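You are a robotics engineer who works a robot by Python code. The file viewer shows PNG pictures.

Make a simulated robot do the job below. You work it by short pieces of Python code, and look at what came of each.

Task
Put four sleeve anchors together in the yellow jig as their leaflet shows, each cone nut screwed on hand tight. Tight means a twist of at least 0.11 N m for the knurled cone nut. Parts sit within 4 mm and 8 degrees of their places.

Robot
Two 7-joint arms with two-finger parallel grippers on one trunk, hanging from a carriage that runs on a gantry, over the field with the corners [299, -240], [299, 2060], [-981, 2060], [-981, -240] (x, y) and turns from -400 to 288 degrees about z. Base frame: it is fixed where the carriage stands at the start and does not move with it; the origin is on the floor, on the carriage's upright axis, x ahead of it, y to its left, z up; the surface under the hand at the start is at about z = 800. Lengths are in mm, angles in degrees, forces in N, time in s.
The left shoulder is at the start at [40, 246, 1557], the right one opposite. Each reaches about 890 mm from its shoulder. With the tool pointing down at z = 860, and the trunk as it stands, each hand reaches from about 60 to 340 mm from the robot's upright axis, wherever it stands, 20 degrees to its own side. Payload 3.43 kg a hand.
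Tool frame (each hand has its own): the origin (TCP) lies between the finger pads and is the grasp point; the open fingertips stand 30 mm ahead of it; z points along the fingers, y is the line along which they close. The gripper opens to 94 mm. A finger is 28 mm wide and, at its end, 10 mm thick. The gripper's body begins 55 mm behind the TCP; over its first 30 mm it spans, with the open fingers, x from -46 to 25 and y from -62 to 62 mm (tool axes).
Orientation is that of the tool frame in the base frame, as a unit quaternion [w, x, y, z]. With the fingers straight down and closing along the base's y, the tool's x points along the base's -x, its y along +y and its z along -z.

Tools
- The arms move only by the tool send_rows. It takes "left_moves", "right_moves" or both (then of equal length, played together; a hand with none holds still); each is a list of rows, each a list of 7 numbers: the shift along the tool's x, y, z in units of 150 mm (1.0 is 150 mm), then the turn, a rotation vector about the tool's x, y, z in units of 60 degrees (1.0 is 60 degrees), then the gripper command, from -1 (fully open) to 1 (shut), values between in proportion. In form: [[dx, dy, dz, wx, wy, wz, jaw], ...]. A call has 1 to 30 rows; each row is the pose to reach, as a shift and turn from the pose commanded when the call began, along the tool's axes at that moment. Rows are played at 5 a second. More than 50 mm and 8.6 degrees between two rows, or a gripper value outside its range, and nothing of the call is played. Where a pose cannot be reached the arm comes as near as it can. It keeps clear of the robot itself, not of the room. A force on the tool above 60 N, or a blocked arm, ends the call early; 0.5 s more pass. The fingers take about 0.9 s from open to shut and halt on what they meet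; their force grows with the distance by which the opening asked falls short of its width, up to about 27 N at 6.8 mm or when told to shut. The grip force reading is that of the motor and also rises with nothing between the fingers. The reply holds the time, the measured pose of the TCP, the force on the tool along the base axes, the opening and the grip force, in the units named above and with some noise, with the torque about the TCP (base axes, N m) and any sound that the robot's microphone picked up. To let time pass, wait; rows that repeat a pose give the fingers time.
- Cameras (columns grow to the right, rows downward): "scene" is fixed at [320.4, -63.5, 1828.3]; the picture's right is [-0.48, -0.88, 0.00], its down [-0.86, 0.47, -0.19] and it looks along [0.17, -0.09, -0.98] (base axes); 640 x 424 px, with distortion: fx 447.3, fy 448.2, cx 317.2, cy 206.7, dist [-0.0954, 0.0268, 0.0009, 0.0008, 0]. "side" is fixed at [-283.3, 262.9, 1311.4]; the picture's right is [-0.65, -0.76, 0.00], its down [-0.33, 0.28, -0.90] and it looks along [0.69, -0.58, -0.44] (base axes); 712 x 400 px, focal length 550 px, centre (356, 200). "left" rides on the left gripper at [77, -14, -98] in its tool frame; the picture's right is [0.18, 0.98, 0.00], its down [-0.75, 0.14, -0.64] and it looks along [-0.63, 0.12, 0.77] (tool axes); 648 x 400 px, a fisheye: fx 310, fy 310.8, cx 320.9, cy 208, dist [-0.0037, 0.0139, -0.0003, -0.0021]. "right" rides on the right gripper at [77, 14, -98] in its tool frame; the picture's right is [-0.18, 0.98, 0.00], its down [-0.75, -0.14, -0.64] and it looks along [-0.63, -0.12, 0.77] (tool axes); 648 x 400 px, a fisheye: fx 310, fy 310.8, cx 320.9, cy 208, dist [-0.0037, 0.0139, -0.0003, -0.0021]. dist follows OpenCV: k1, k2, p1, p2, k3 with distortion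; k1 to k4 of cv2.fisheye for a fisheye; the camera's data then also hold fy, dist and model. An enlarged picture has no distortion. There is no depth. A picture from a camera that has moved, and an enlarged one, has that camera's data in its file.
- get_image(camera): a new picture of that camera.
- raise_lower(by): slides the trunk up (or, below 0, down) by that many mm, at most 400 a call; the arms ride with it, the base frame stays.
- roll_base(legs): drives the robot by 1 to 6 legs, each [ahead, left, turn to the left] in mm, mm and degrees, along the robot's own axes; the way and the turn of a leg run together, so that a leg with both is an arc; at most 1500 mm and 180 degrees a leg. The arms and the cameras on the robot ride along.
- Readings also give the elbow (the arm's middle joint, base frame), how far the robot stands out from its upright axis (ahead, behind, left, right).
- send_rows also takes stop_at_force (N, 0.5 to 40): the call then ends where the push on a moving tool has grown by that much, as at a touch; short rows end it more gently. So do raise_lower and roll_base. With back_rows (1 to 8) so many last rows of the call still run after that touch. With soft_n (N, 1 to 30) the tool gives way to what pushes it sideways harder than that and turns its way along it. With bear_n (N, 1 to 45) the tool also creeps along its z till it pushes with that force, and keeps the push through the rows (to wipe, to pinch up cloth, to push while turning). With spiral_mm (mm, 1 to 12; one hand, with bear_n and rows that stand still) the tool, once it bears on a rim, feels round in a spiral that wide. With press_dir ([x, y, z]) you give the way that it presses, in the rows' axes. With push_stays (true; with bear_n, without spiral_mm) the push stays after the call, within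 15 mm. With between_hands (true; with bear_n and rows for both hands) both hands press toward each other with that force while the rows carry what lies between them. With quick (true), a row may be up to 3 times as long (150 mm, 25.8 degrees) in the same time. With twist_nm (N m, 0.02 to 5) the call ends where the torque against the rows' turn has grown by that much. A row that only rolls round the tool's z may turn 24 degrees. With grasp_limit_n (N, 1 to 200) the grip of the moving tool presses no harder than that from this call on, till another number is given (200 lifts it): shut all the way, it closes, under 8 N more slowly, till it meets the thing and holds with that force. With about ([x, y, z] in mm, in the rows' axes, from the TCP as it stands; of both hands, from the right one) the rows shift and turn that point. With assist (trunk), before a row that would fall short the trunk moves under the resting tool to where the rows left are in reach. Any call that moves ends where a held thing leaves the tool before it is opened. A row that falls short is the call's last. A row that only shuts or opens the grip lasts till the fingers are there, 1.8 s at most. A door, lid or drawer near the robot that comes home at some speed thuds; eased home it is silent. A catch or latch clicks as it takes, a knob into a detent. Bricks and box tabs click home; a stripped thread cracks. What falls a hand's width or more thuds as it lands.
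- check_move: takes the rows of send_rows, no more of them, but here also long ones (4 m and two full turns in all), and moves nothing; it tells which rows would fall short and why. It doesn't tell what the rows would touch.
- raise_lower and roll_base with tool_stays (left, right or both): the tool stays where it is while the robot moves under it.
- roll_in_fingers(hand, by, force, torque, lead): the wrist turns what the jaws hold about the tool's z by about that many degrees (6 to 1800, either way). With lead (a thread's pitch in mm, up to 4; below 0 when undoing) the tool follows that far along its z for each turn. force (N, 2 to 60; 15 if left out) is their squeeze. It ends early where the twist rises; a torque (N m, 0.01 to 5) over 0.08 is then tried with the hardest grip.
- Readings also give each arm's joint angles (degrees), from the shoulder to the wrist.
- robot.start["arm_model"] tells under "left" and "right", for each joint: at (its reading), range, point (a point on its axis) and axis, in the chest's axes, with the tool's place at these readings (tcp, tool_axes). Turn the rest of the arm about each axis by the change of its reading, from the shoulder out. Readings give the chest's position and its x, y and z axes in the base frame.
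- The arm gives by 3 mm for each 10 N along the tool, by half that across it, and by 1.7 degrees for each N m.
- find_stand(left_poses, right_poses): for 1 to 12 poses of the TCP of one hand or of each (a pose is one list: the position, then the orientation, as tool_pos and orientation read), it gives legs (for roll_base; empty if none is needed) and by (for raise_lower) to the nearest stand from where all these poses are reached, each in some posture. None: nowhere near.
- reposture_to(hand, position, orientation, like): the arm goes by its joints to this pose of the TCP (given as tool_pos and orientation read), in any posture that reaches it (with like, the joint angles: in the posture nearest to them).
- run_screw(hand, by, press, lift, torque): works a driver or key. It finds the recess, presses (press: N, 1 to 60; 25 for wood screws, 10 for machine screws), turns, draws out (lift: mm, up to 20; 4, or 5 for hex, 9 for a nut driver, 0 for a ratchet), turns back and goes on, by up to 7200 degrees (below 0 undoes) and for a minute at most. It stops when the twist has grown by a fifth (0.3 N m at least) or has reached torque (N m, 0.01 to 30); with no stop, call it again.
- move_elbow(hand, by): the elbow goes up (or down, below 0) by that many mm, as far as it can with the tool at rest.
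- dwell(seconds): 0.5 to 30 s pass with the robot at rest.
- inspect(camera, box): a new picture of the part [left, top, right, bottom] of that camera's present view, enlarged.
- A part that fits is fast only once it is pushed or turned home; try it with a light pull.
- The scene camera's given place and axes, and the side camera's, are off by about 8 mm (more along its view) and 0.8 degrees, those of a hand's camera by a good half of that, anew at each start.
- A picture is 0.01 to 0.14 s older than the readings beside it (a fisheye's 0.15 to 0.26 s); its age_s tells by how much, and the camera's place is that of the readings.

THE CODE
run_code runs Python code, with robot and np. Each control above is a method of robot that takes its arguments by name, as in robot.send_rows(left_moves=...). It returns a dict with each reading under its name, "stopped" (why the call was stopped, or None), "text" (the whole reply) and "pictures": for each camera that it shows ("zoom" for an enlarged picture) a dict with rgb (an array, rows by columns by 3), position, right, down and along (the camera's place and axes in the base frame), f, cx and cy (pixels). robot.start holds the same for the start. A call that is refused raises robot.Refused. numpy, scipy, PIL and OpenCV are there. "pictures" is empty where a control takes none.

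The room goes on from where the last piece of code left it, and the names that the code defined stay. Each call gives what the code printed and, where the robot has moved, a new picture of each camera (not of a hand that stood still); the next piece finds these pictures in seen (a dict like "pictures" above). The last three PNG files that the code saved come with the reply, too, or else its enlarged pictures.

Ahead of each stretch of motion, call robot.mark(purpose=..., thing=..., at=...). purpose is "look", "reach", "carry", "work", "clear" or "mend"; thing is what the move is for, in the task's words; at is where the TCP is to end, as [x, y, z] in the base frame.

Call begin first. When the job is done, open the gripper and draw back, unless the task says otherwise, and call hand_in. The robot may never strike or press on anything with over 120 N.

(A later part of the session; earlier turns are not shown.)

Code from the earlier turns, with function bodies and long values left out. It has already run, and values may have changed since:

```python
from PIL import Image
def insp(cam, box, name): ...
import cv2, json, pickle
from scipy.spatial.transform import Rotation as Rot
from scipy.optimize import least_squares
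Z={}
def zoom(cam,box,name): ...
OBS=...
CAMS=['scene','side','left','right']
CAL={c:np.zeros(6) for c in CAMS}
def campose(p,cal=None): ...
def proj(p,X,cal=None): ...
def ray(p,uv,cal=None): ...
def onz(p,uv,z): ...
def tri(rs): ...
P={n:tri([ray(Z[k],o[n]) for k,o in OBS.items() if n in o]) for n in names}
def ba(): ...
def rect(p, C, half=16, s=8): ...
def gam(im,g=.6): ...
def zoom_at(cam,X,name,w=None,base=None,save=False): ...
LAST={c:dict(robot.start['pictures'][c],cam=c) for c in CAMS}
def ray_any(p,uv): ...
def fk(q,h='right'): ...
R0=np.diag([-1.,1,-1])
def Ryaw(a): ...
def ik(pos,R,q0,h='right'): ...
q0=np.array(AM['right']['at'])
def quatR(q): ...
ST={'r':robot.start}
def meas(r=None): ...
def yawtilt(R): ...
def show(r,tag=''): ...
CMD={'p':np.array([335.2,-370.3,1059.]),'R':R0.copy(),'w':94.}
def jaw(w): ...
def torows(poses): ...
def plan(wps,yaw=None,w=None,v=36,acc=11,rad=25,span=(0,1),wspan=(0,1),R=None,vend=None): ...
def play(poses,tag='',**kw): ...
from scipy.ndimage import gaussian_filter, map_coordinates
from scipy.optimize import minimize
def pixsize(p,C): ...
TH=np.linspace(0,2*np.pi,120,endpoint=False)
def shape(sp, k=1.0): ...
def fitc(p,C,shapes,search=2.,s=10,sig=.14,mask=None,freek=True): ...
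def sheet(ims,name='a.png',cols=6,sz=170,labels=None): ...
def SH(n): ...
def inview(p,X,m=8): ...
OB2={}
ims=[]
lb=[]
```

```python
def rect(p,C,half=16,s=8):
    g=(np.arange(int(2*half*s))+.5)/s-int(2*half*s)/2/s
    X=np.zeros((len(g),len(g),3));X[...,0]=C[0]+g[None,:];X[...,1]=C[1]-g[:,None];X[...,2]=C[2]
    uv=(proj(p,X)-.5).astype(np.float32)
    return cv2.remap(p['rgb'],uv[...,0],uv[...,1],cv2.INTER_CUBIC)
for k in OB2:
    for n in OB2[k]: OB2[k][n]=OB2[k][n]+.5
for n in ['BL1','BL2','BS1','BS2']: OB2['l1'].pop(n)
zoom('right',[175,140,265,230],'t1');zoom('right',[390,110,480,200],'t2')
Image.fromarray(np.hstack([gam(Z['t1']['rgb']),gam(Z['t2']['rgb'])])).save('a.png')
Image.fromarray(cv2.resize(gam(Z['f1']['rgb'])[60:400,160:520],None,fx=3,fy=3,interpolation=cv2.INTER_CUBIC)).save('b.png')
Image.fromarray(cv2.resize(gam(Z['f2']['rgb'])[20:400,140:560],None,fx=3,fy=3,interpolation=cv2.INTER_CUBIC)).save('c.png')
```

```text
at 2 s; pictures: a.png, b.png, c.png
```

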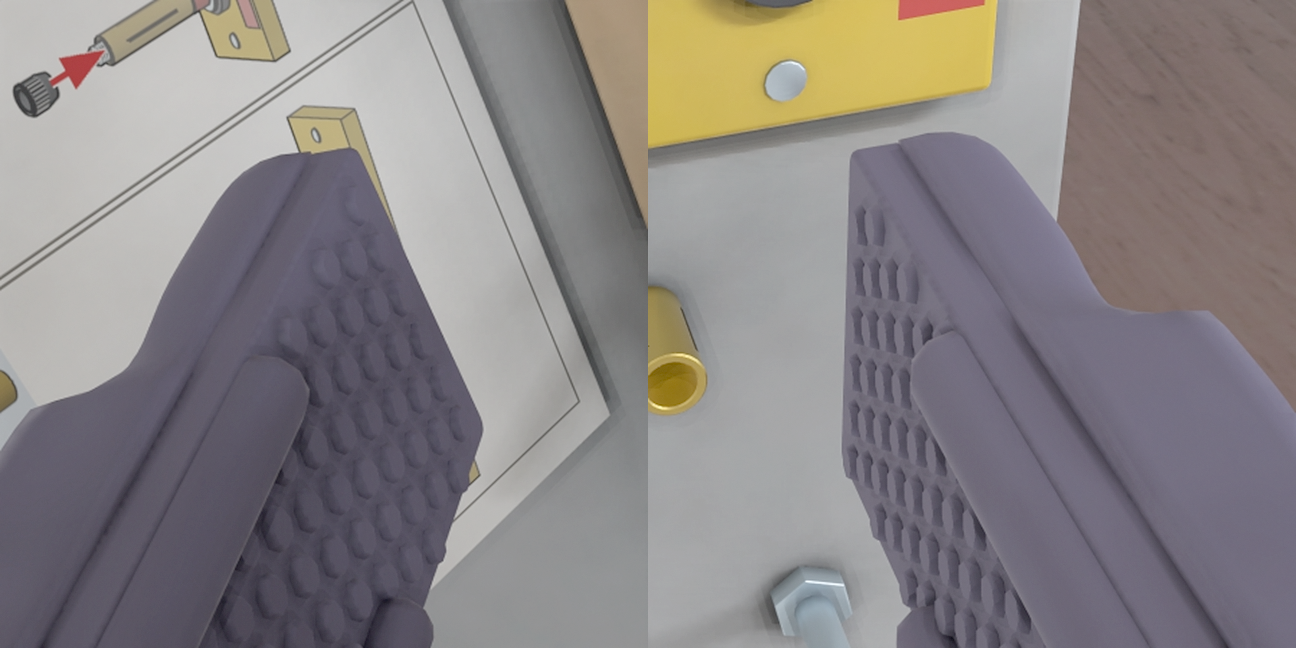

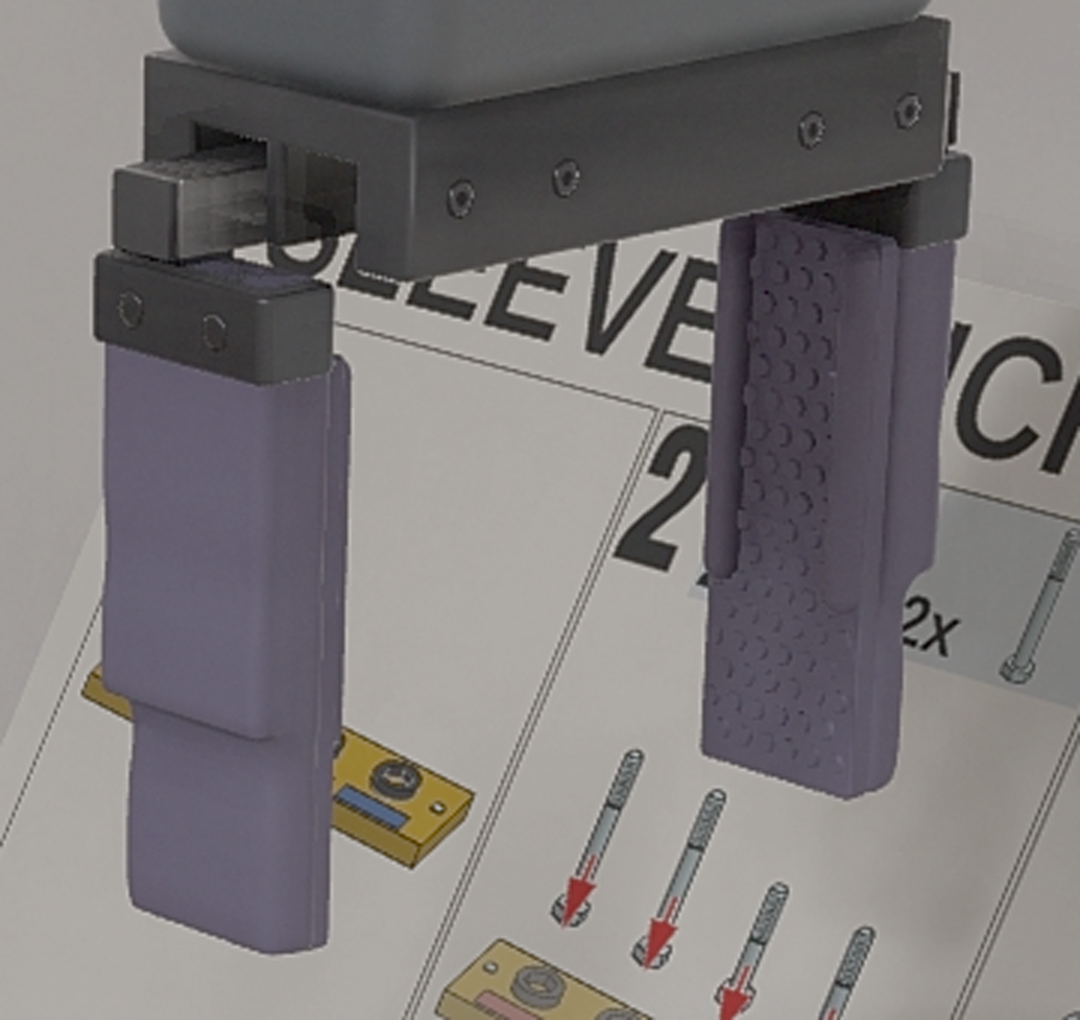

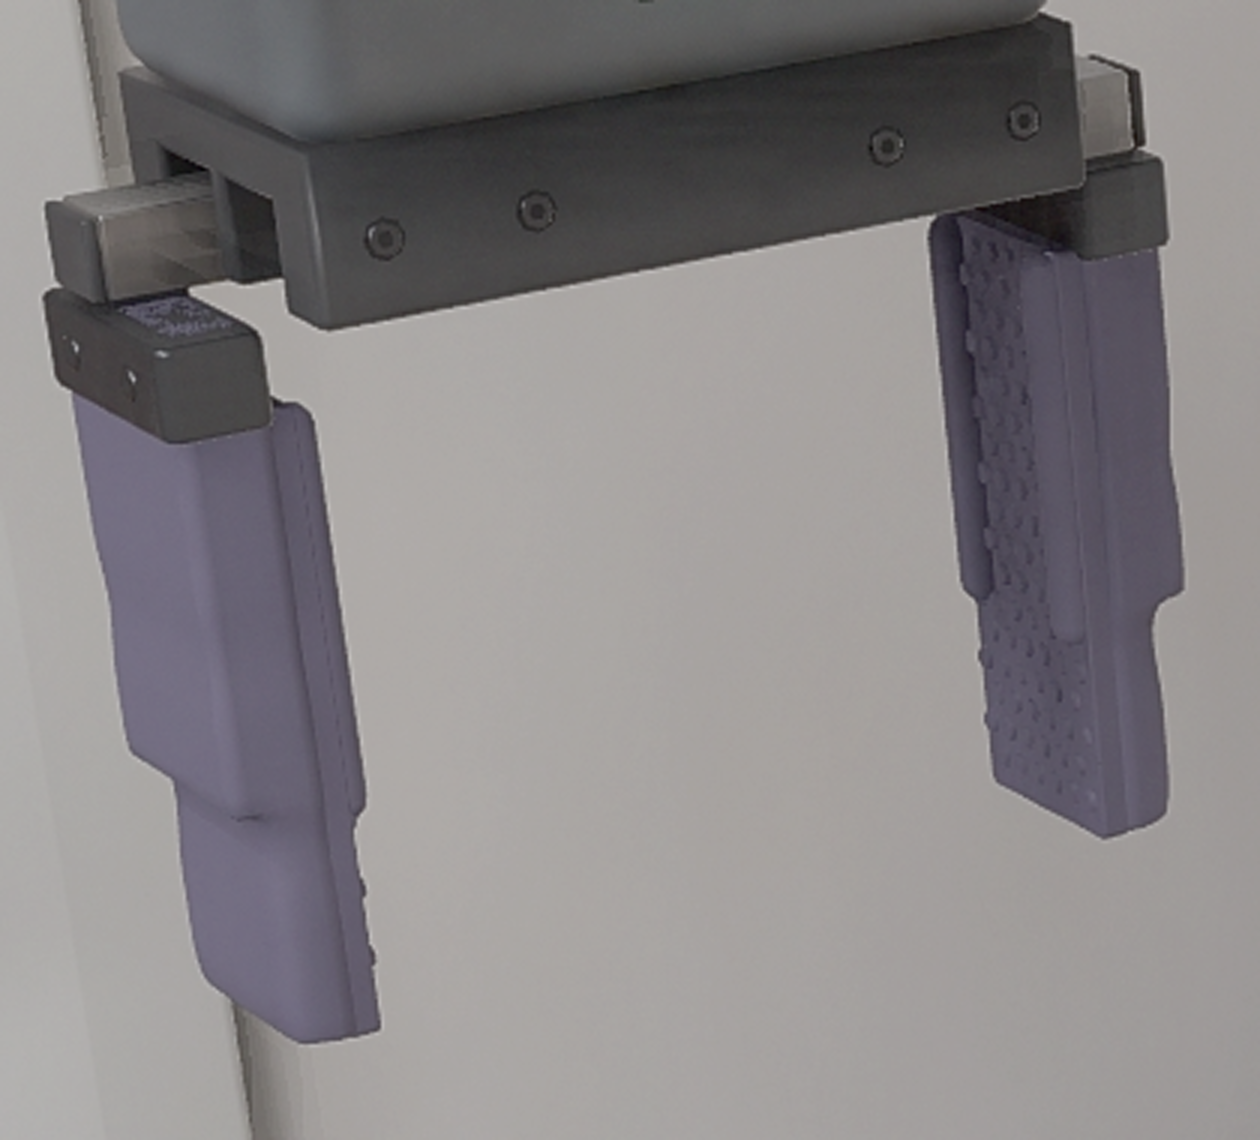

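```python
def orth(R): u,_,vt=np.linalg.svd(R);return u@vt
MN={'right':(np.array([76.7,14.,-98.]),orth(np.array([[-.1843,.9829,0],[-.7529,-.1412,-.6428],[-.6318,-.1185,.766]]).T)),
    'left':(np.array([76.7,-14.,-98.]),orth(np.array([[.1843,.9829,0],[-.7529,.1412,-.6428],[-.6318,.1185,.766]]).T))}
def tool_from_pic(p):
    R=orth(np.stack([p['right'],p['down'],p['along']],1));t,M=MN[p['cam']];Rt=R@M.T
    return p['position']-Rt@t,Rt
STN={};PRI={}
def campose(p,cal=None):
    cal=CAL if cal is None else cal
    d=cal[p['cam']]
    if p.get('st') in STN:
        pt,Rt=STN[p['st']];t,M=MN[p['cam']];c=pt+Rt@t;R=Rt@M
    else:
        if '_R' not in p: p['_R']=orth(np.stack([p['right'],p['down'],p['along']],1))
        c,R=p['position'],p['_R']
    return c+R@d[:3], R@Rot.from_rotvec(d[3:]).as_matrix()
def addstation(name,pics,reads):
    L=[tool_from_pic(pics[0])]+reads
    p=np.mean([a for a,b in L],0);R=orth(sum(b for a,b in L))
    PRI[name]=(p,R,len(L));STN[name]=(p.copy(),R.copy())
    for q in pics:q['st']=name
s0=robot.start
addstation('R0',[Z[k] for k in['r1','r2','g1','g2','f3']],[(np.array(s0['right_tool_pos']),quatR(s0['right_orientation']))])
addstation('L0',[Z['l1']],[(np.array(s0['left_tool_pos']),quatR(s0['left_orientation']))])
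addstation('R1',[Z[k] for k in['r3','r4','r5','t1','t2']],[meas()])
# tool features: (picture, station, kind, sign_y, opening, uv, sigma px)
f1=lambda u,v:(160+u/3,60+v/3);f2=lambda u,v:(140+u/3,20+v/3)
TF=[('g1','R0','so',-1,0,(230.5,277.5),1.5),('g1','R0','si',-1,0,(420.5,259.5),1.5),('g2','R0','si',1,0,(122.5,498.5),1.5),('g2','R0','so',1,0,(335.5,478.5),1.5),
('t1','R1','near',-1,94,(356,148),4),('t1','R1','far',-1,94,(484,430),4),('t2','R1','near',1,94,(202,150),4),('t2','R1','far',1,94,(194,457),6),
('f1','R0','so',1,0,f1(461,198),.7),('f1','R0','si',1,0,f1(566,178),.7),('f1','R0','si',-1,0,f1(811,130),.7),('f1','R0','so',-1,0,f1(908,111),.7),
('f1','R0','near',-1,94,f1(848,800),1.2),('f1','R0','far',-1,94,f1(702,753),1.2),('f1','R0','near',1,94,f1(328,946),1.2),
('f2','L0','so',1,0,f2(385,240),.7),('f2','L0','si',1,0,f2(537,212),.7),('f2','L0','si',-1,0,f2(886,147),.7),('f2','L0','so',-1,0,f2(1023,120),.7),
('f2','L0','near',-1,94,f2(1106,839),1.2),('f2','L0','far',-1,94,f2(997,783),1.2),('f2','L0','near',1,94,f2(381,1029),1.2)]
G=np.array([22,24,40,-63,11.,0.,30.])  # screw x, yi, yo, z, pad half width, pad dy, tip z
def toolpt(kind,sy,w,g):
    if kind=='si':return np.array([g[0],sy*g[1],g[3]])
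    if kind=='so':return np.array([g[0],sy*g[2],g[3]])
    return np.array([g[4]*(1 if kind=='near' else -1),sy*(w/2+g[5]),g[6]])
GROUPS=[['W1','W2','W3','W4'],['J1','J2','J3','J4'],['p1','p2','p3','p4'],['N1','N2','N3'],['SL1','SL2'],['R1','B1','B2'],['SS1','SS2'],['BL1','BL2'],['BS1','BS2'],['K1','K2']]
def ba(verbose=True):
    global G
    names=sorted({n for o in OB2.values() for n in o});sts=list(PRI);n0=31;n1=n0+6*len(sts)
    W={k:{n:1/np.hypot(.4,np.mean(pixsize(Z[k],P[n]))*(.25 if n[:2] in('BL','BS') or n[0] in 'Kp' else .12)) for n in o} for k,o in OB2.items()}
    sc6=np.array([1,1,1,.01,.01,.01])
    def res(x):
        cal={c:x[6*i:6*i+6]*sc6 for i,c in enumerate(CAMS)};g=x[24:31];r=[]
        for i,s_ in enumerate(sts):
            d=x[n0+6*i:n0+6*i+6];p,R,m=PRI[s_];STN[s_]=(p+d[:3],Rot.from_rotvec(d[3:]*.01).as_matrix()@R)
            r.append(d*np.sqrt(m)/np.array([.7,.7,.7,.17,.17,.17]))
        X={n:x[n1+3*i:n1+3*i+3] for i,n in enumerate(names)}
        for k,o in OB2.items():
            if not o: continue
            ns=list(o); r.append(((proj(Z[k],np.array([X[n] for n in ns]),cal)-np.array([o[n] for n in ns]))*np.array([[W[k][n]] for n in ns])).ravel())
        for k,s_,kind,sy,w,uv,sg in TF:
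            p,R=STN[s_];r.append((proj(Z[k],p+R@toolpt(kind,sy,w,g),cal)-uv)/sg)
        for i,c in enumerate(CAMS):
            r.append(x[6*i:6*i+6]/((1 if i<2 else .55)*np.array([5,5,8,1,1,1])))
        r.append([(g[6]-30)/.3,g[5]/1.])
        for gr in GROUPS:
            z=np.array([X[n][2] for n in gr if n in X]); r.append((z-z.mean())/.07)
        return np.concatenate(r)
    x0=np.concatenate([CAL[c]/sc6 for c in CAMS]+[G]+[np.concatenate([STN[s_][0]-PRI[s_][0],Rot.from_matrix(STN[s_][1]@PRI[s_][1].T).as_rotvec()*100]) for s_ in sts]+[P[n] for n in names])
    s=least_squares(res,x0,loss='soft_l1',f_scale=2,max_nfev=25);res(s.x)
    for i,c in enumerate(CAMS): CAL[c]=s.x[6*i:6*i+6]*sc6
    G=s.x[24:31]
    for i,n in enumerate(names): P[n]=s.x[n1+3*i:n1+3*i+3].copy()
    sdv=np.sqrt(np.diag(np.linalg.inv(s.jac.T@s.jac)))
    print('rms',np.sqrt(np.mean(s.fun**2)),'max',np.abs(s.fun).max(),'G',G)
    for i,c in enumerate(CAMS): print(c,CAL[c][:3],np.degrees(CAL[c][3:]),'+-',sdv[6*i:6*i+3])
    for s_ in sts: print(s_,STN[s_][0],STN[s_][0]-PRI[s_][0],np.round(yawtilt(STN[s_][1]),2))
    if verbose:
        for i,n in enumerate(names): print(n,P[n],sdv[n1+3*i:n1+3*i+3])
import time;t=time.time();ba();print(time.time()-t)
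```

```text
rms 0.35181868501741087 max 1.9437793045353864 G [ 24.2   21.51  39.23 -63.92  13.59   0.68  29.98]
scene [0.16 1.69 0.1 ] [-0.32 -0.55 -0.71] +- [2.03 2.51 2.25]
side [ 5.5  -0.05 10.04] [-0.04  0.81  0.03] +- [1.73 0.9  2.23]
left [-0.38 -0.4   0.34] [-0.15 -0.01 -0.12] +- [1.04 1.05 1.14]
right [ 0.6  -0.72  0.41] [ 0.1  -0.44 -0.15] +- [0.19 0.31 0.55]
R0 [ 335.75 -370.02 1059.01] [0.32 0.38 0.54] [ 0.08  0.11 -0.07]
L0 [ 386.67  -61.42 1055.52] [ 0.03  0.42 -0.83] [ 0.    0.   -0.01]
R1 [ 394.32 -260.86 1059.25] [-0.33 -0.96  0.18] [ 0.07 -0.05  0.01]
B1 [ 131.29 -152.28  810.27] [0.91 0.61 0.8 ]
B2 [  95.2  -444.15  810.24] [0.89 0.92 0.8 ]
BL1 [ 509.73 -334.62  891.3 ] [0.7  0.66 0.76]
BL2 [ 390.07 -334.95  891.31] [0.53 0.54 0.77]
BS1 [ 610.6  -161.25  856.48] [0.92 0.82 0.88]
BS2 [ 642.24 -347.01  856.48] [1.03 0.9  0.88]
J1 [ 440.71 -169.96  816.97] [0.63 0.59 0.77]
J2 [ 386.85 -170.    816.98] [0.6  0.54 0.77]
J3 [ 332.99 -170.06  816.98] [0.62 0.52 0.77]
J4 [ 279.1  -170.13  816.99] [0.66 0.51 0.77]
K1 [ 471.62 -169.83  812.34] [0.67 0.63 0.81]
K2 [ 247.98 -170.1   812.35] [0.74 0.57 0.81]
N1 [ 430.71 -298.77  829.06] [0.56 0.56 0.76]
N2 [ 354.1  -323.52  829.06] [0.53 0.54 0.75]
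N3 [ 187.47 -336.71  829.06] [0.71 0.65 0.76]
N4 [ 216.2  -229.07  815.28] [0.72 0.55 0.8 ]
R1 [ 318.45 -229.51  810.27] [0.59 0.5  0.79]
R2 [ 272.03 -281.33  824.26] [0.59 0.51 0.76]
SL1 [ 253.62 -318.92  869.03] [0.59 0.53 0.68]
SL2 [ 197.98 -286.16  869.04] [0.7  0.55 0.69]
SS1 [ 525.36 -196.78  829.19] [0.73 0.67 0.76]
SS2 [  95.58 -210.37  829.18] [0.93 0.65 0.76]
W1 [ 601.3  -274.48  823.32] [0.88 0.77 0.78]
W2 [ 557.39 -274.55  823.31] [0.78 0.71 0.78]
W3 [ 513.47 -274.61  823.32] [0.69 0.65 0.78]
W4 [ 469.53 -274.68  823.32] [0.62 0.6  0.78]
p1 [ 425.59 -274.69  816.01] [0.57 0.56 0.78]
p2 [ 381.77 -274.76  816.01] [0.55 0.53 0.78]
p3 [ 337.95 -274.8   816.02] [0.56 0.52 0.78]
p4 [ 294.01 -274.92  816.  ] [0.59 0.53 0.78]
11.340230226516724
at 2 s; pictures: none, as the robot has not moved
```

```python
def zscan(p,C,pts,ns,z0,z1):
    f=(p['rgb']/255.)**.6;gx=gaussian_filter(f,(.8,.8,0),order=(0,1,0));gy=gaussian_filter(f,(.8,.8,0),order=(1,0,0));out=[]
    zs=np.arange(z0,z1,.1)
    for z in zs:
        X=np.column_stack([pts+np.array(C[:2]),np.full(len(pts),z)]);uv=proj(p,X)-.5
        T_=np.column_stack([-ns[:,1],ns[:,0],np.zeros(len(ns))]);t=proj(p,X+T_*.1)-.5-uv;t/=np.linalg.norm(t,axis=1)[:,None]
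        e=sum((map_coordinates(gx[...,c],[uv[:,1],uv[:,0]],order=1)*-t[:,1]+map_coordinates(gy[...,c],[uv[:,1],uv[:,0]],order=1)*t[:,0])**2 for c in range(3))
        out.append(np.mean(e**.25))
    out=np.array(out);pk=[i for i in range(1,len(zs)-1) if out[i]>out[i-1] and out[i]>=out[i+1]]
    return [(round(zs[i],1),round(out[i],3)) for i in sorted(pk,key=lambda i:-out[i])[:3]]
def neararc(p,C,r,lim=.6):
    pts,ns=shape(r);d=campose(p)[0][:2]-C[:2];d/=np.linalg.norm(d);m=ns@d>lim;return pts[m],ns[m]
for k,n,r_,z0,z1 in [('d5','B1',7.75,795,806),('d5','SS2',7.5,795,806),('d3','R2',7.75,808,820),('d3','SL1',7.5,808,820),('d3','SL2',7.5,808,820),('d4','R1',7.75,795,806),('sideJ4','J4',14.5,806,818),('sideJ2','J2',14.5,806,818),('d1','W3',12,818,825),('d1','W4',12,818,825),('d1','W3',8,808,820),('d3','N4',6,795,806)]:
    print(k,n,zscan(Z[k],P[n],*neararc(Z[k],P[n],r_),z0,z1))
def fithex(p,C,va0,zs,dxy=0):
    best=[]
    for z in zs:
        im=rect(p,[C[0],C[1],z],14,10);f=(im/255.)**.6
        gx=gaussian_filter(f,(1.5,1.5,0),order=(0,1,0));gy=-gaussian_filter(f,(1.5,1.5,0),order=(1,0,0));A=(gx*gx).sum(2);B=(gx*gy).sum(2);D=(gy*gy).sum(2)
        for va in np.arange(va0-6,va0+6.1,.25):
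            q,ns=shape(('hex',17,va));co=[(14-q[:,1])*10-.5,(q[:,0]+14)*10-.5]
            e=map_coordinates(A,co,order=1)*ns[:,0]**2+2*map_coordinates(B,co,order=1)*ns[:,0]*ns[:,1]+map_coordinates(D,co,order=1)*ns[:,1]**2
            best.append((np.mean(np.maximum(e,0)**.25),z,va))
    return np.round(max(best),2)
for k,n,va,z in [('sceneBL1','BL1',30,814),('rightBL1','BL1',30,814),('sceneBL2','BL2',30,814),('rightBL2','BL2',30,814),('r3','BL2',30,814),('sideBL2','BL2',30,814),('sceneBS1','BS1',12,806),('sideBS1','BS1',12,806),('r4','BS1',12,806),('sceneBS2','BS2',2,806),('r4','BS2',2,806)]:
    if k.startswith('right'):Z[k]['st']='R0'
    print(k,n,fithex(Z[k],P[n],va,np.arange(z-3,z+4,.25)))
```

```text
d5 B1 [(np.float64(800.1), np.float64(0.347)), (np.float64(798.4), np.float64(0.155)), (np.float64(803.0), np.float64(0.097))]
d5 SS2 [(np.float64(800.1), np.float64(0.339)), (np.float64(798.3), np.float64(0.163)), (np.float64(802.8), np.float64(0.116))]
d3 R2 [(np.float64(814.0), np.float64(0.367)), (np.float64(812.0), np.float64(0.126)), (np.float64(818.3), np.float64(0.098))]
d3 SL1 [(np.float64(813.8), np.float64(0.335)), (np.float64(811.7), np.float64(0.16)), (np.float64(809.1), np.float64(0.108))]
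d3 SL2 [(np.float64(814.0), np.float64(0.347)), (np.float64(811.9), np.float64(0.153)), (np.float64(817.6), np.float64(0.123))]
d4 R1 [(np.float64(800.1), np.float64(0.379)), (np.float64(797.8), np.float64(0.145)), (np.float64(805.2), np.float64(0.102))]
sideJ4 J4 [(np.float64(811.9), np.float64(0.486)), (np.float64(817.0), np.float64(0.328)), (np.float64(817.6), np.float64(0.247))]
sideJ2 J2 [(np.float64(811.9), np.float64(0.458)), (np.float64(817.0), np.float64(0.305)), (np.float64(817.6), np.float64(0.229))]
d1 W3 [(np.float64(821.9), np.float64(0.41)), (np.float64(823.1), np.float64(0.284)), (np.float64(823.8), np.float64(0.233))]
d1 W4 [(np.float64(821.9), np.float64(0.393)), (np.float64(823.3), np.float64(0.302)), (np.float64(819.7), np.float64(0.101))]
d1 W3 [(np.float64(819.6), np.float64(0.4)), (np.float64(813.4), np.float64(0.291)), (np.float64(814.4), np.float64(0.224))]
d3 N4 [(np.float64(799.4), np.float64(0.383)), (np.float64(805.5), np.float64(0.138)), (np.float64(803.8), np.float64(0.135))]
sceneBL1 BL1 [  0.23 814.25  30.25]
rightBL1 BL1 [  0.26 814.75  30.  ]
sceneBL2 BL2 [  0.24 813.25  30.  ]
rightBL2 BL2 [  0.26 814.5   29.75]
r3 BL2 [  0.28 814.    30.25]
sideBL2 BL2 [  0.2  814.25  30.  ]
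sceneBS1 BS1 [  0.19 805.75  12.75]
sideBS1 BS1 [  0.13 806.25  11.75]
r4 BS1 [  0.17 805.75  13.  ]
sceneBS2 BS2 [  0.18 805.5    5.25]
r4 BS2 [  0.11 806.     5.5 ]
at 2 s; pictures: none, as the robot has not moved
```

```python
T=[([390,-335,889],0),([390,-335,935],0),([387,-170,935],0),([441,-170,935],0),([642,-347,858],-25),([642,-347,900],-25),([642,-347,858],0),([611,-161,858],-17),([601,-275,850],0),([279,-170,845],0),([279,-170,910],0)]
for dz in(-160,-180,-200):
    ch=np.array([60,110,1557+dz]);print(dz)
    for t,yw in T:
        q,e=ik(np.array(t)-ch,Ryaw(yw),q0);print('  ',t,np.round(q),round(e,1),np.round(fk(q)[2][3]+ch))
```

```text
-160
   [390, -335, 889] [ -5.  -5.  37. 105.  -7. -98. -30.] 0.0 [  95. -125. 1057.]
   [390, -335, 935] [  -4.   -5.   36.  112.   -5. -106.  -32.] 0.0 [ 101. -127. 1057.]
   [387, -170, 935] [ -16.   -4.    9.  122.   -6. -105.   -4.] 0.0 [  34. -117. 1064.]
   [441, -170, 935] [  -7.   -2.    7.  113.   -4. -106.   -3.] 0.0 [  88. -127. 1057.]
   [642, -347, 858] [ 37.  12.  18.  40.   6. -79.  -2.] 0.0 [ 320. -216. 1150.]
   [642, -347, 900] [ 34.  12.  17.  51.   6. -87.  -2.] 0.0 [ 309. -213. 1140.]
   [642, -347, 858] [ 36.  13.  17.  41.  -1. -79. -20.] 0.0 [ 317. -222. 1149.]
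   [611, -161, 858] [ 21.   0.   2.  66.  11. -88.   5.] 0.0 [ 253. -138. 1093.]
   [601, -275, 850] [ 22.   6.  14.  63.  -1. -86. -15.] 0.0 [ 256. -180. 1098.]
   [279, -170, 845] [-35.  -6.   9. 120.  -1. -84. -10.] 0.0 [ -71. -104. 1104.]
   [279, -170, 910] [-36.  -9.  11. 131.  -6. -94.  -8.] 0.0 [ -74.  -91. 1108.]
-180
   [390, -335, 889] [  -5.   -5.   37.  108.   -6. -102.  -31.] 0.0 [  97. -125. 1037.]
   [390, -335, 935] [  -3.   -4.   36.  114.   -5. -109.  -32.] 0.0 [ 105. -129. 1037.]
   [387, -170, 935] [ -16.   -5.    9.  124.   -6. -108.   -4.] 0.0 [  39. -114. 1043.]
   [441, -170, 935] [  -7.   -3.    8.  116.   -5. -109.   -3.] 0.0 [  92. -125. 1037.]
   [642, -347, 858] [ 35.  12.  17.  46.   6. -83.  -2.] 0.0 [ 314. -214. 1124.]
   [642, -347, 900] [ 33.  12.  17.  55.   6. -91.  -1.] 0.0 [ 306. -213. 1118.]
   [642, -347, 858] [ 35.  13.  17.  46.  -2. -83. -19.] 0.0 [ 311. -220. 1123.]
   [611, -161, 858] [ 21.   1.   1.  70.  10. -91.   6.] 0.0 [ 251. -140. 1072.]
   [601, -275, 850] [ 22.   6.  14.  67.  -1. -89. -15.] 0.0 [ 253. -179. 1076.]
   [279, -170, 845] [-36.  -7.   9. 123.  -3. -87.  -9.] 0.0 [ -73. -101. 1086.]
   [279, -170, 910] [-36. -10.  12. 134.  -7. -97.  -8.] 0.0 [ -73.  -85. 1088.]
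-200
   [390, -335, 889] [  -4.   -5.   36.  111.   -5. -105.  -32.] 0.0 [ 100. -126. 1017.]
   [390, -335, 935] [  -4.   -3.   34.  117.   -0. -112.  -34.] 1.2 [ 104. -139. 1017.]
   [387, -170, 935] [ -15.   -5.   10.  127.   -7. -112.   -4.] 0.0 [  45. -111. 1022.]
   [441, -170, 935] [  -6.   -1.    6.  118.   -0. -112.   -6.] 1.2 [  96. -136. 1017.]
   [642, -347, 858] [ 34.  12.  17.  51.   6. -87.  -2.] 0.0 [ 309. -213. 1100.]
   [642, -347, 900] [ 33.  12.  17.  59.   6. -94.  -1.] 0.0 [ 305. -214. 1097.]
   [642, -347, 858] [ 34.  12.  18.  51.  -2. -87. -19.] 0.0 [ 307. -218. 1100.]
   [611, -161, 858] [ 21.   1.   1.  74.   9. -94.   7.] 0.0 [ 250. -142. 1051.]
   [601, -275, 850] [ 22.   6.  15.  70.  -2. -93. -14.] 0.0 [ 252. -179. 1055.]
   [279, -170, 845] [-36.  -7.  10. 127.  -4. -90.  -8.] 0.0 [ -75.  -97. 1068.]
   [279, -170, 910] [ -36.  -11.   12.  137.   -8. -100.   -8.] 0.0 [ -70.  -80. 1068.]
at 2 s; pictures: none, as the robot has not moved
```

```python
CMD['p']=np.array([394.6,-260.5,1059.2]);CMD['R']=R0.copy()
robot.mark(purpose='reach',thing='long bolt',at=[390,-335,889])
r=play(plan([[390,-335,1066]],w=34))
r=show(robot.raise_lower(by=-165));CMD['p']=CMD['p']+[0,0,-165];print(r['text'])
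```

```text
t 3.2 pos [ 389.6 -334.2 1065.5] yaw,tx,ty [ 0.   -0.11  0.23] F [0.5, 0.0, 0.4] T [0.0, -0.01, 0.02] open 34.4 0.1 stop None
   err [-0.4  0.8 -0.5] q [-4.8, -4.8, 36.2, 107.9, -6.0, -101.4, -30.5] chest [59.4, 111.1, 1555.6]
 t 5.8 pos [ 390.6 -333.6  902.8] yaw,tx,ty [ 0.   -0.11  0.23] F [0.1, -0.2, 0.6] T [-0.06, 0.01, 0.01] open 34.4 0.0 stop None
time: 5.8
left_tool_pos: [447.7, 47.5, 891.7]
left_orientation: [0.0, 0.0, 1.0, 0.0]
left_ft_force: [0.5, -0.1, -0.1]
left_wrist_torque: [-0.02, 0.0, 0.03]
left_opening: 93.9
left_gripper_force: 0.1
left_joint angles: [8.7, -9.0, -37.1, 84.7, -14.2, -97.3, 52.0]
left_elbow: [174.8, 282.9, 1066.8]
right_tool_pos: [390.6, -333.6, 902.8]
right_orientation: [-0.002, 0.0, 1.0, -0.001]
right_ft_force: [0.1, -0.2, 0.6]
right_wrist_torque: [-0.06, 0.01, 0.01]
right_opening: 34.4
right_gripper_force: 0.0
right_joint angles: [-4.7, -4.9, 36.4, 108.0, -6.9, -101.5, -29.9]
right_elbow: [95.8, -123.3, 1051.8]
trunk travel left (down, up): [-545.0, 236.0]
robot x, y, heading: [59.4, 108.8, 0.3]
stands out: [442.0, 94.0, 312.0, 497.0]
chest position: [59.1, 111.3, 1392.1]
chest axes: [[1.0, 0.0001, 0.0001], [-0.0001, 1.0, 0.0], [-0.0001, 0.0, 1.0]]
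at 6 s; pictures: scene, right, left, side
```

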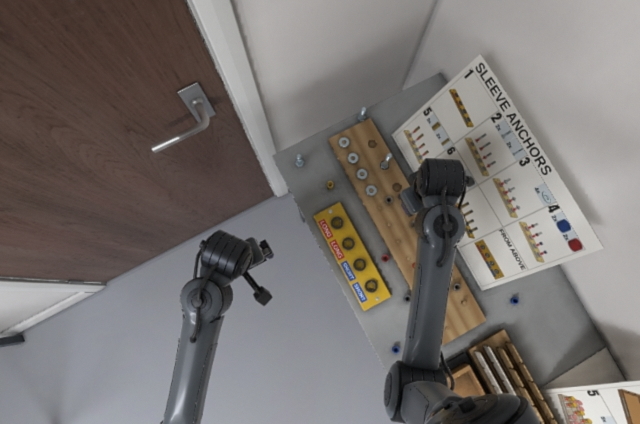

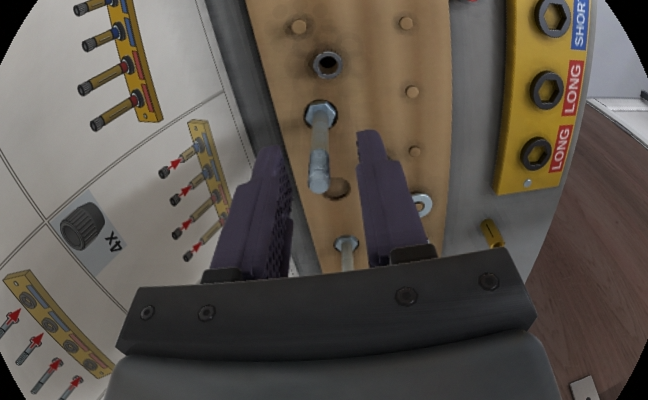

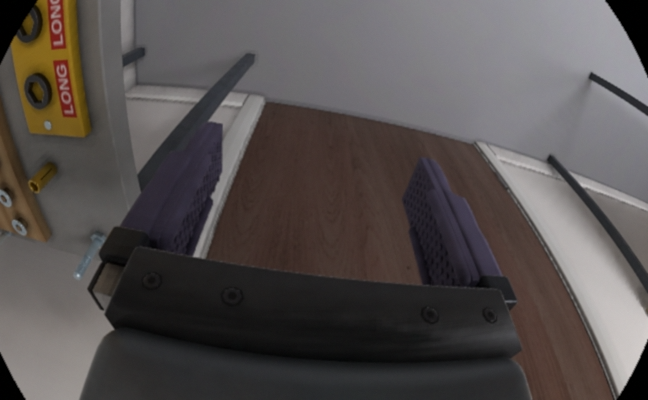

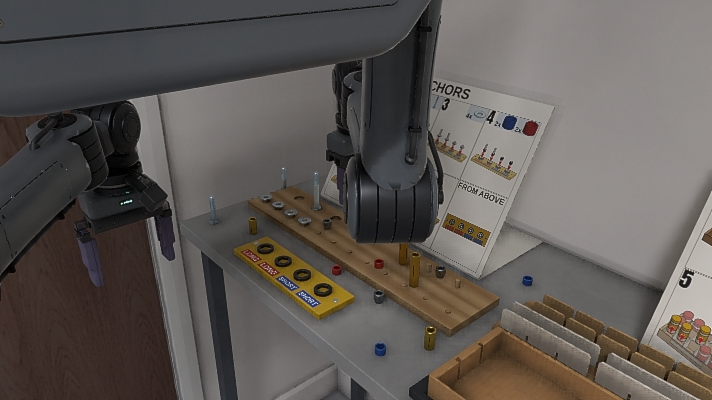

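```python
NST=[1]
def zoom_hand(X,name,rad=16,st=None,cam='right'):
    base=dict(LAST[cam]);base['st']=st
    uv=proj(base,np.array(X,float)+np.array([[rad,0,0],[-rad,0,0],[0,rad,0],[0,-rad,0],[0,0,0]]))
    u,v=uv[4];w=max(40,2*np.abs(uv[:4]-uv[4]).max())
    box=[int(max(0,u-w/2)),int(max(0,v-w/2)),int(min(648,u+w/2)),int(min(400,v+w/2))]
    q=robot.inspect(camera=cam,box=box)['pictures']['zoom'];q['cam']=cam;q['st']=st;Z[name]=q;return q
def occluded(X,st,rad):
    p,R=STN[st];c=MN['right'][0]+MN['right'][1]@CAL['right'][:3];w=ST['r']['right_opening']
    for a in np.linspace(0,2*np.pi,8,endpoint=False):
        q=R.T@(np.array(X)+rad*np.array([np.cos(a),np.sin(a),0])-p)
        L=c+np.linspace(0,1,300)[:,None]*(q-c);ay=np.abs(L[:,1])
        f=(np.abs(L[:,0])<14.5)&(ay>w/2-.5)&(((L[:,2]<30.5)&(ay<w/2+11))|((L[:,2]<6)&(ay<w/2+17)))
        b=(np.abs(L[:,0])<25)&(ay<55)&(L[:,2]<-55)
        if f.any() or b.any(): return True
    return False
GONE=set();EXTRA={}
def locate(names=None,keep=False,nmax=9,pic='a.png',quiet=False):
    NST[0]+=1;st='R%d'%NST[0]
    g=robot.get_image(camera='right')['pictures']['right'];LAST['right']=dict(g,cam='right')
    addstation(st,[LAST['right']],[meas()])
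    cand=[]
    for n in (names or P):
        if n in GONE or (names is None and n[:2] in('BL','BS')): continue
        u,v=proj(LAST['right'],P[n]);r_=SH(n)[0]
        if not inview(LAST['right'],P[n],r_+1) or np.hypot(u-321,v-208)>300 or occluded(P[n],st,r_): continue
        cand.append((np.linalg.norm(P[n]-STN[st][0])*(1.6 if n[0] in 'Kp' else 1),n))
    ns=[n for _,n in sorted(cand)[:nmax]];ims=[];ob={}
    for n in ns:
        k=st+n;q=zoom_hand(P[n],k,SH(n)[0]+5,st)
        X,kk,vis=fitc(q,P[n],SH(n),search=2.5,freek=SH(n)[0]>5,s=8);ob[n]=(k,proj(q,X));ims.append(vis)
    p0,Rr0,m=PRI[st]
    def res(d):
        STN[st]=(p0+d[:3],Rot.from_rotvec(d[3:]*.01).as_matrix()@Rr0)
        r=[d*np.sqrt(m)/np.array([.7,.7,.7,.17,.17,.17])]
        for n,(k,uv) in ob.items(): r.append((onz(Z[k],uv,P[n][2])-P[n])[:2]/(.2 if n[0] in 'Kp' else .12))
        return np.concatenate(r)
    s=least_squares(res,np.zeros(6),loss='cauchy',f_scale=2);s=least_squares(res,s.x,loss='cauchy',f_scale=2);res(s.x)
    e={n:(onz(Z[k],uv,P[n][2])-P[n])[:2] for n,(k,uv) in ob.items()}
    if not quiet: print(st,'true',STN[st][0],np.round(yawtilt(STN[st][1]),2),'true-cmd',STN[st][0]-CMD['p'],'true-read',s.x[:3],'| resid',' '.join('%s %.2f'%(n,np.linalg.norm(v)) for n,v in e.items()))
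    if keep:
        for n,(k,uv) in ob.items():
            if np.linalg.norm(e[n])<.8: OB2[k]={n:uv}
    else: PRI.pop(st)
    if pic and ims: sheet(ims,pic,cols=9,sz=130,labels=ns)
    ST['st']=st
    return st
def intool(X,st=None):
    p,R=STN[st or ST['st']];return R.T@(np.array(X)-p)
st=locate(keep=True,nmax=12)
q=zoom_hand(P['BL2'],st+'BL2',10,st);X,kk,vis=fitc(q,P['BL2'],[4.],freek=True);print('tip',X,kk,intool(X));OB2[st+'BL2']={'BL2':proj(q,X)}
zoom('right',[250,105,400,255],'t3');Z['t3']['st']=st
Image.fromarray(np.hstack([gam(Z['t3']['rgb']),cv2.resize(vis,(648,648))])).save('b.png')
```

```text
R2 true [ 390.04 -332.91  902.45] [ 0.01 -0.11  0.2 ] true-cmd [0.04 2.09 1.45] true-read [-0.52  0.73  0.13] | resid N2 0.03 p2 0.06 p1 0.08 J2 0.09 p3 0.12 J1 0.01 K1 0.24
tip [ 390.02 -334.62  891.31] 0.9856560868897855 [-0.02 -1.68 11.15]
at 6 s; pictures: a.png, t3.png, b.png
```

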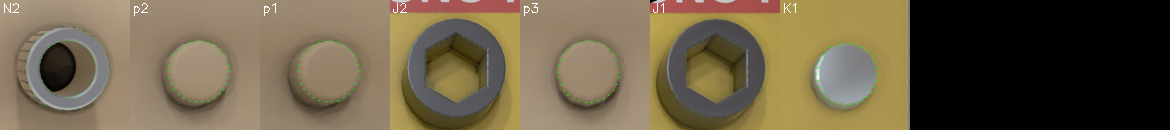

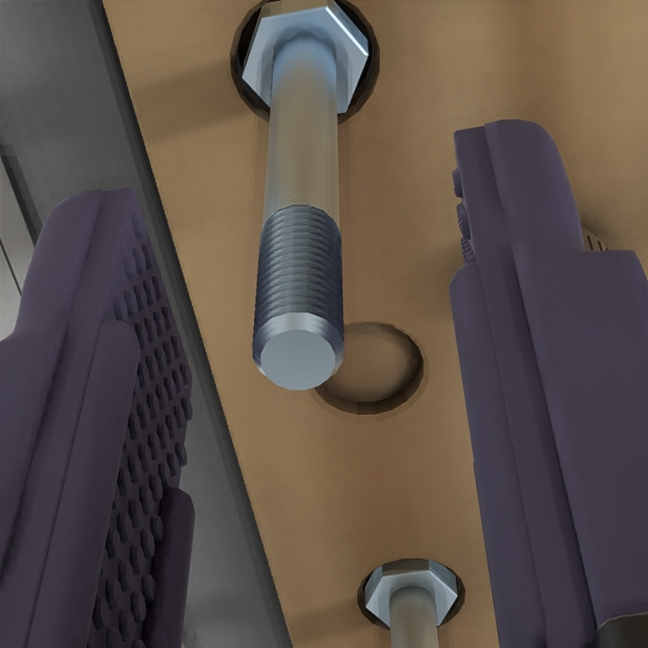

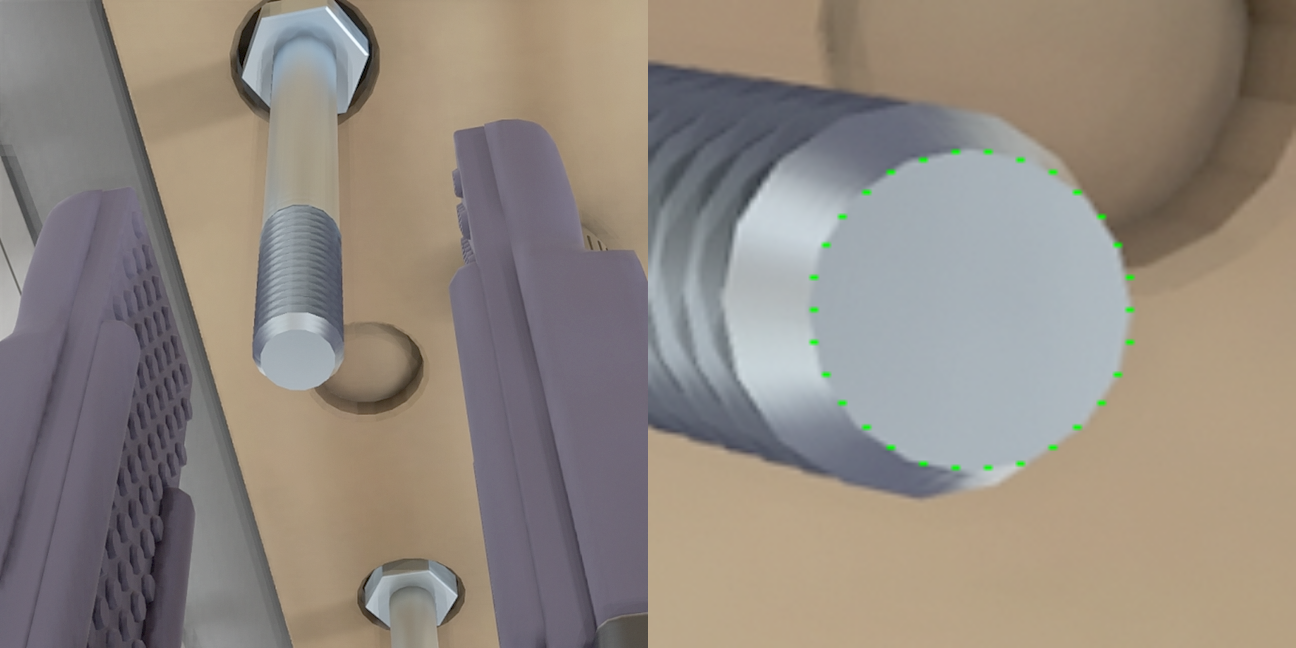

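```python
TF+=[('t3',st,'near',-1,34.4,(135.5,186.5),3),('t3',st,'near',1,34.4,(453.5,129.5),3)]
ba(False);print(P['BL2'],P['J2'],intool(P['BL2']))
def anchor():
    # carry on from the hand's true place as the camera found it
    CMD['p']=STN[ST['st']][0].copy()
anchor()
robot.mark(purpose='reach',thing='long bolt',at=[390,-335,893])
ps=plan([[P['BL2'][0],P['BL2'][1],893.3]],w=22,acc=5)
ps+= [(ps[-1][0],ps[-1][1],0.)]
r=play(ps);GONE.add('BL2')
```

```text
rms 0.3584332125035263 max 2.383938048983488 G [ 24.24  21.52  39.25 -63.96  13.6    0.71  29.98]
scene [-0.03  2.02 -0.55] [-0.27 -0.53 -0.7 ] +- [2.02 2.51 1.97]
side [5.46 0.06 9.72] [-0.03  0.82  0.03] +- [1.68 0.86 1.92]
left [-0.56 -0.3   0.48] [-0.16 -0.02 -0.12] +- [1.03 1.04 1.1 ]
right [ 0.62 -0.77  0.33] [ 0.07 -0.46 -0.15] +- [0.19 0.3  0.5 ]
R0 [ 335.86 -370.28 1059.02] [0.43 0.12 0.55] [ 0.08  0.09 -0.06]
L0 [ 386.69  -61.41 1055.54] [ 0.05  0.43 -0.81] [ 0.    0.   -0.01]
R1 [ 394.5  -261.08 1059.19] [-0.15 -1.18  0.12] [ 0.07 -0.06  0.01]
R2 [ 390.29 -333.34  902.37] [-0.28  0.31  0.04] [ 0.01 -0.12  0.22]
[ 390.34 -335.26  891.15] [ 387.19 -170.27  816.7 ] [-0.1  -1.9  11.22]
 t 7.2 pos [ 390.2 -335.4  892.2] yaw,tx,ty [ 0.   -0.11  0.23] F [-0.4, 0.2, -0.7] T [0.03, 0.01, -0.01] open 9.0 26.6 stop None
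   err [-0.14 -0.14 -1.1 ] q [-4.8, -4.8, 36.7, 106.5, -6.9, -100.0, -30.1] chest [59.0, 111.3, 1392.0]
at 7 s; pictures: scene, right, side
```

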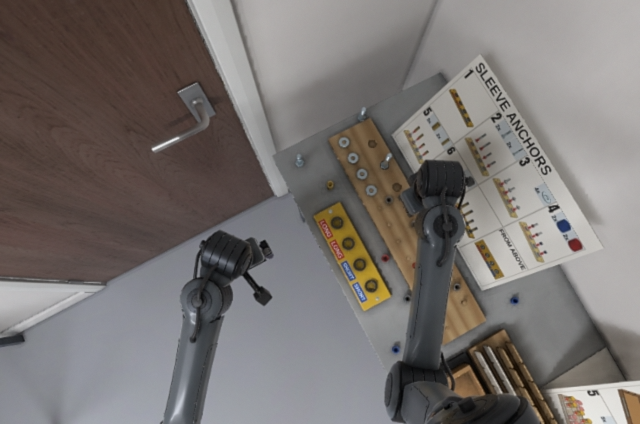

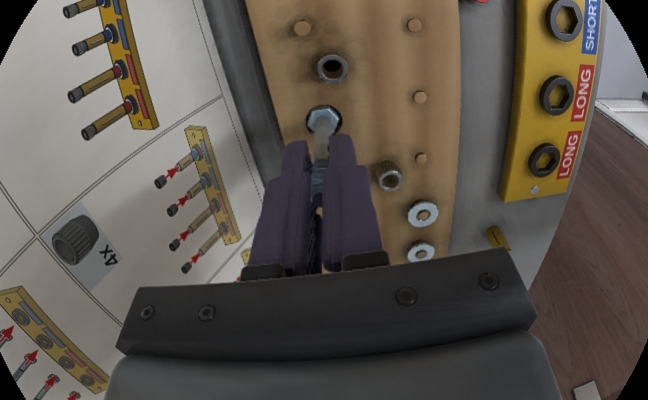

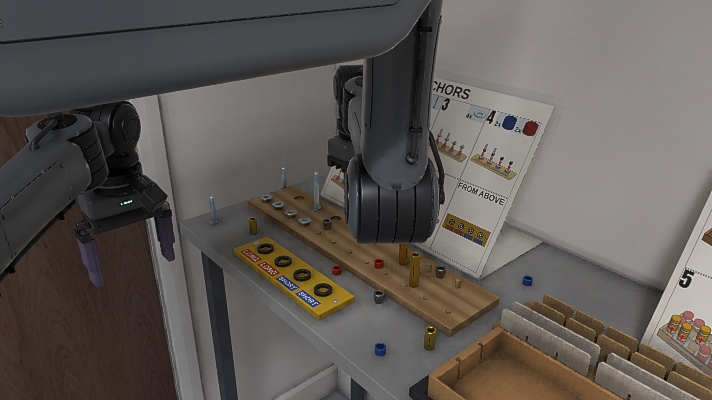

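```python
def headfit(C,va,name='hd',search=2.,pic='b.png'):
    st=ST['st'];q=zoom_hand(C,st+name,15,st)
    best=None
    X,kk,vis=fitc(q,C,[('hex',17,va)],search=search,mask=lambda pts:~((pts[:,0]>0)&(np.abs(pts[:,1])<6.5)),freek=False)
    h=fithex(q,X,va,[C[2]])
    X,kk,vis=fitc(q,X,[('hex',17,h[2])],search=.5,mask=lambda pts:~((pts[:,0]>0)&(np.abs(pts[:,1])<6.5)),freek=False)
    if pic: Image.fromarray(np.hstack([gam(cv2.resize(q['rgb'],(400,400))),cv2.resize(vis,(400,400))])).save(pic)
    return X,h[2]
st=locate(keep=True)
X,va=headfit([*P['BL2'][:2],813.8],30);HT=intool(X);print(X,va,HT)
```

```text
R3 true [ 390.07 -335.49  892.53] [-0.   -0.09  0.23] true-cmd [-0.27 -0.23 -0.77] true-read [-0.09 -0.5  -0.  ] | resid N2 0.06 N1 0.08 W4 0.09 p2 0.02 p1 0.08 p3 0.04 J2 0.03 J1 0.04 K1 0.13
[ 390.46 -335.69  813.8 ] 30.0 [-0.7  -0.07 78.73]
at 7 s; pictures: a.png, b.png
```

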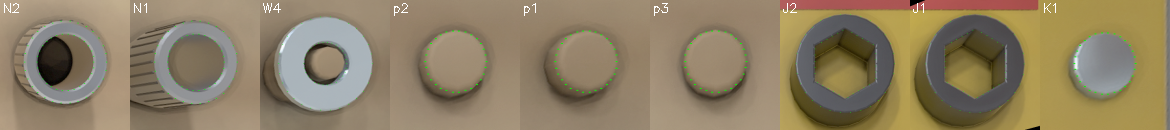

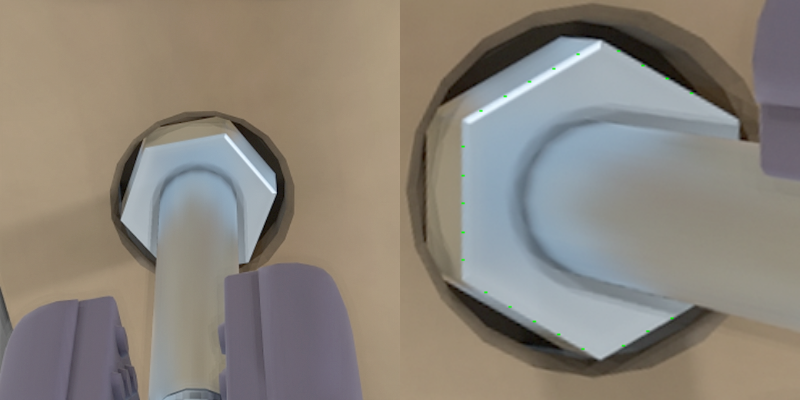

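```python
anchor();off=X-STN[st][0]
J=P['J2'];tx,ty=J[0]-off[0],J[1]-off[1];z0=CMD['p'][2]
robot.mark(purpose='carry',thing='long bolt',at=[tx,ty,z0+4])
r=play(plan([[CMD['p'][0],CMD['p'][1],z0+36],[tx,ty,z0+36],[tx,ty,z0+13]],rad=20))
st=locate(keep=True)
p_,R_=STN[st];X,va=headfit(p_+R_@HT,30);print('head',X,va,intool(X),'to socket',J[:2]-X[:2])
```

```text
t 9.4 pos [ 389.7 -280.4  928.9] yaw,tx,ty [-0.11  0.11 -0.11] F [0.0, 0.5, 0.0] T [0.01, 0.01, 0.02] open 8.7 27.2 stop None
   err [   2.89 -110.32   23.37] q [-12.6, 8.7, 10.4, 114.8, 38.8, -107.4, -45.8] chest [59.2, 111.2, 1392.4]
R4 true [ 388.94 -280.34  928.06] [0.08 0.03 0.11] true-cmd [   2.13 -110.26   22.53] true-read [-0.75 -0.82 -0.63] | resid N2 0.12 J2 0.05 J1 0.07 p2 0.05 SS1 0.07 p3 0.10 K1 0.04
head [ 389.48 -280.5   849.33] 30.25 [-0.69 -0.21 78.73] to socket [ -2.29 110.23]
at 9 s; pictures: scene, right, side, a.png, b.png
```

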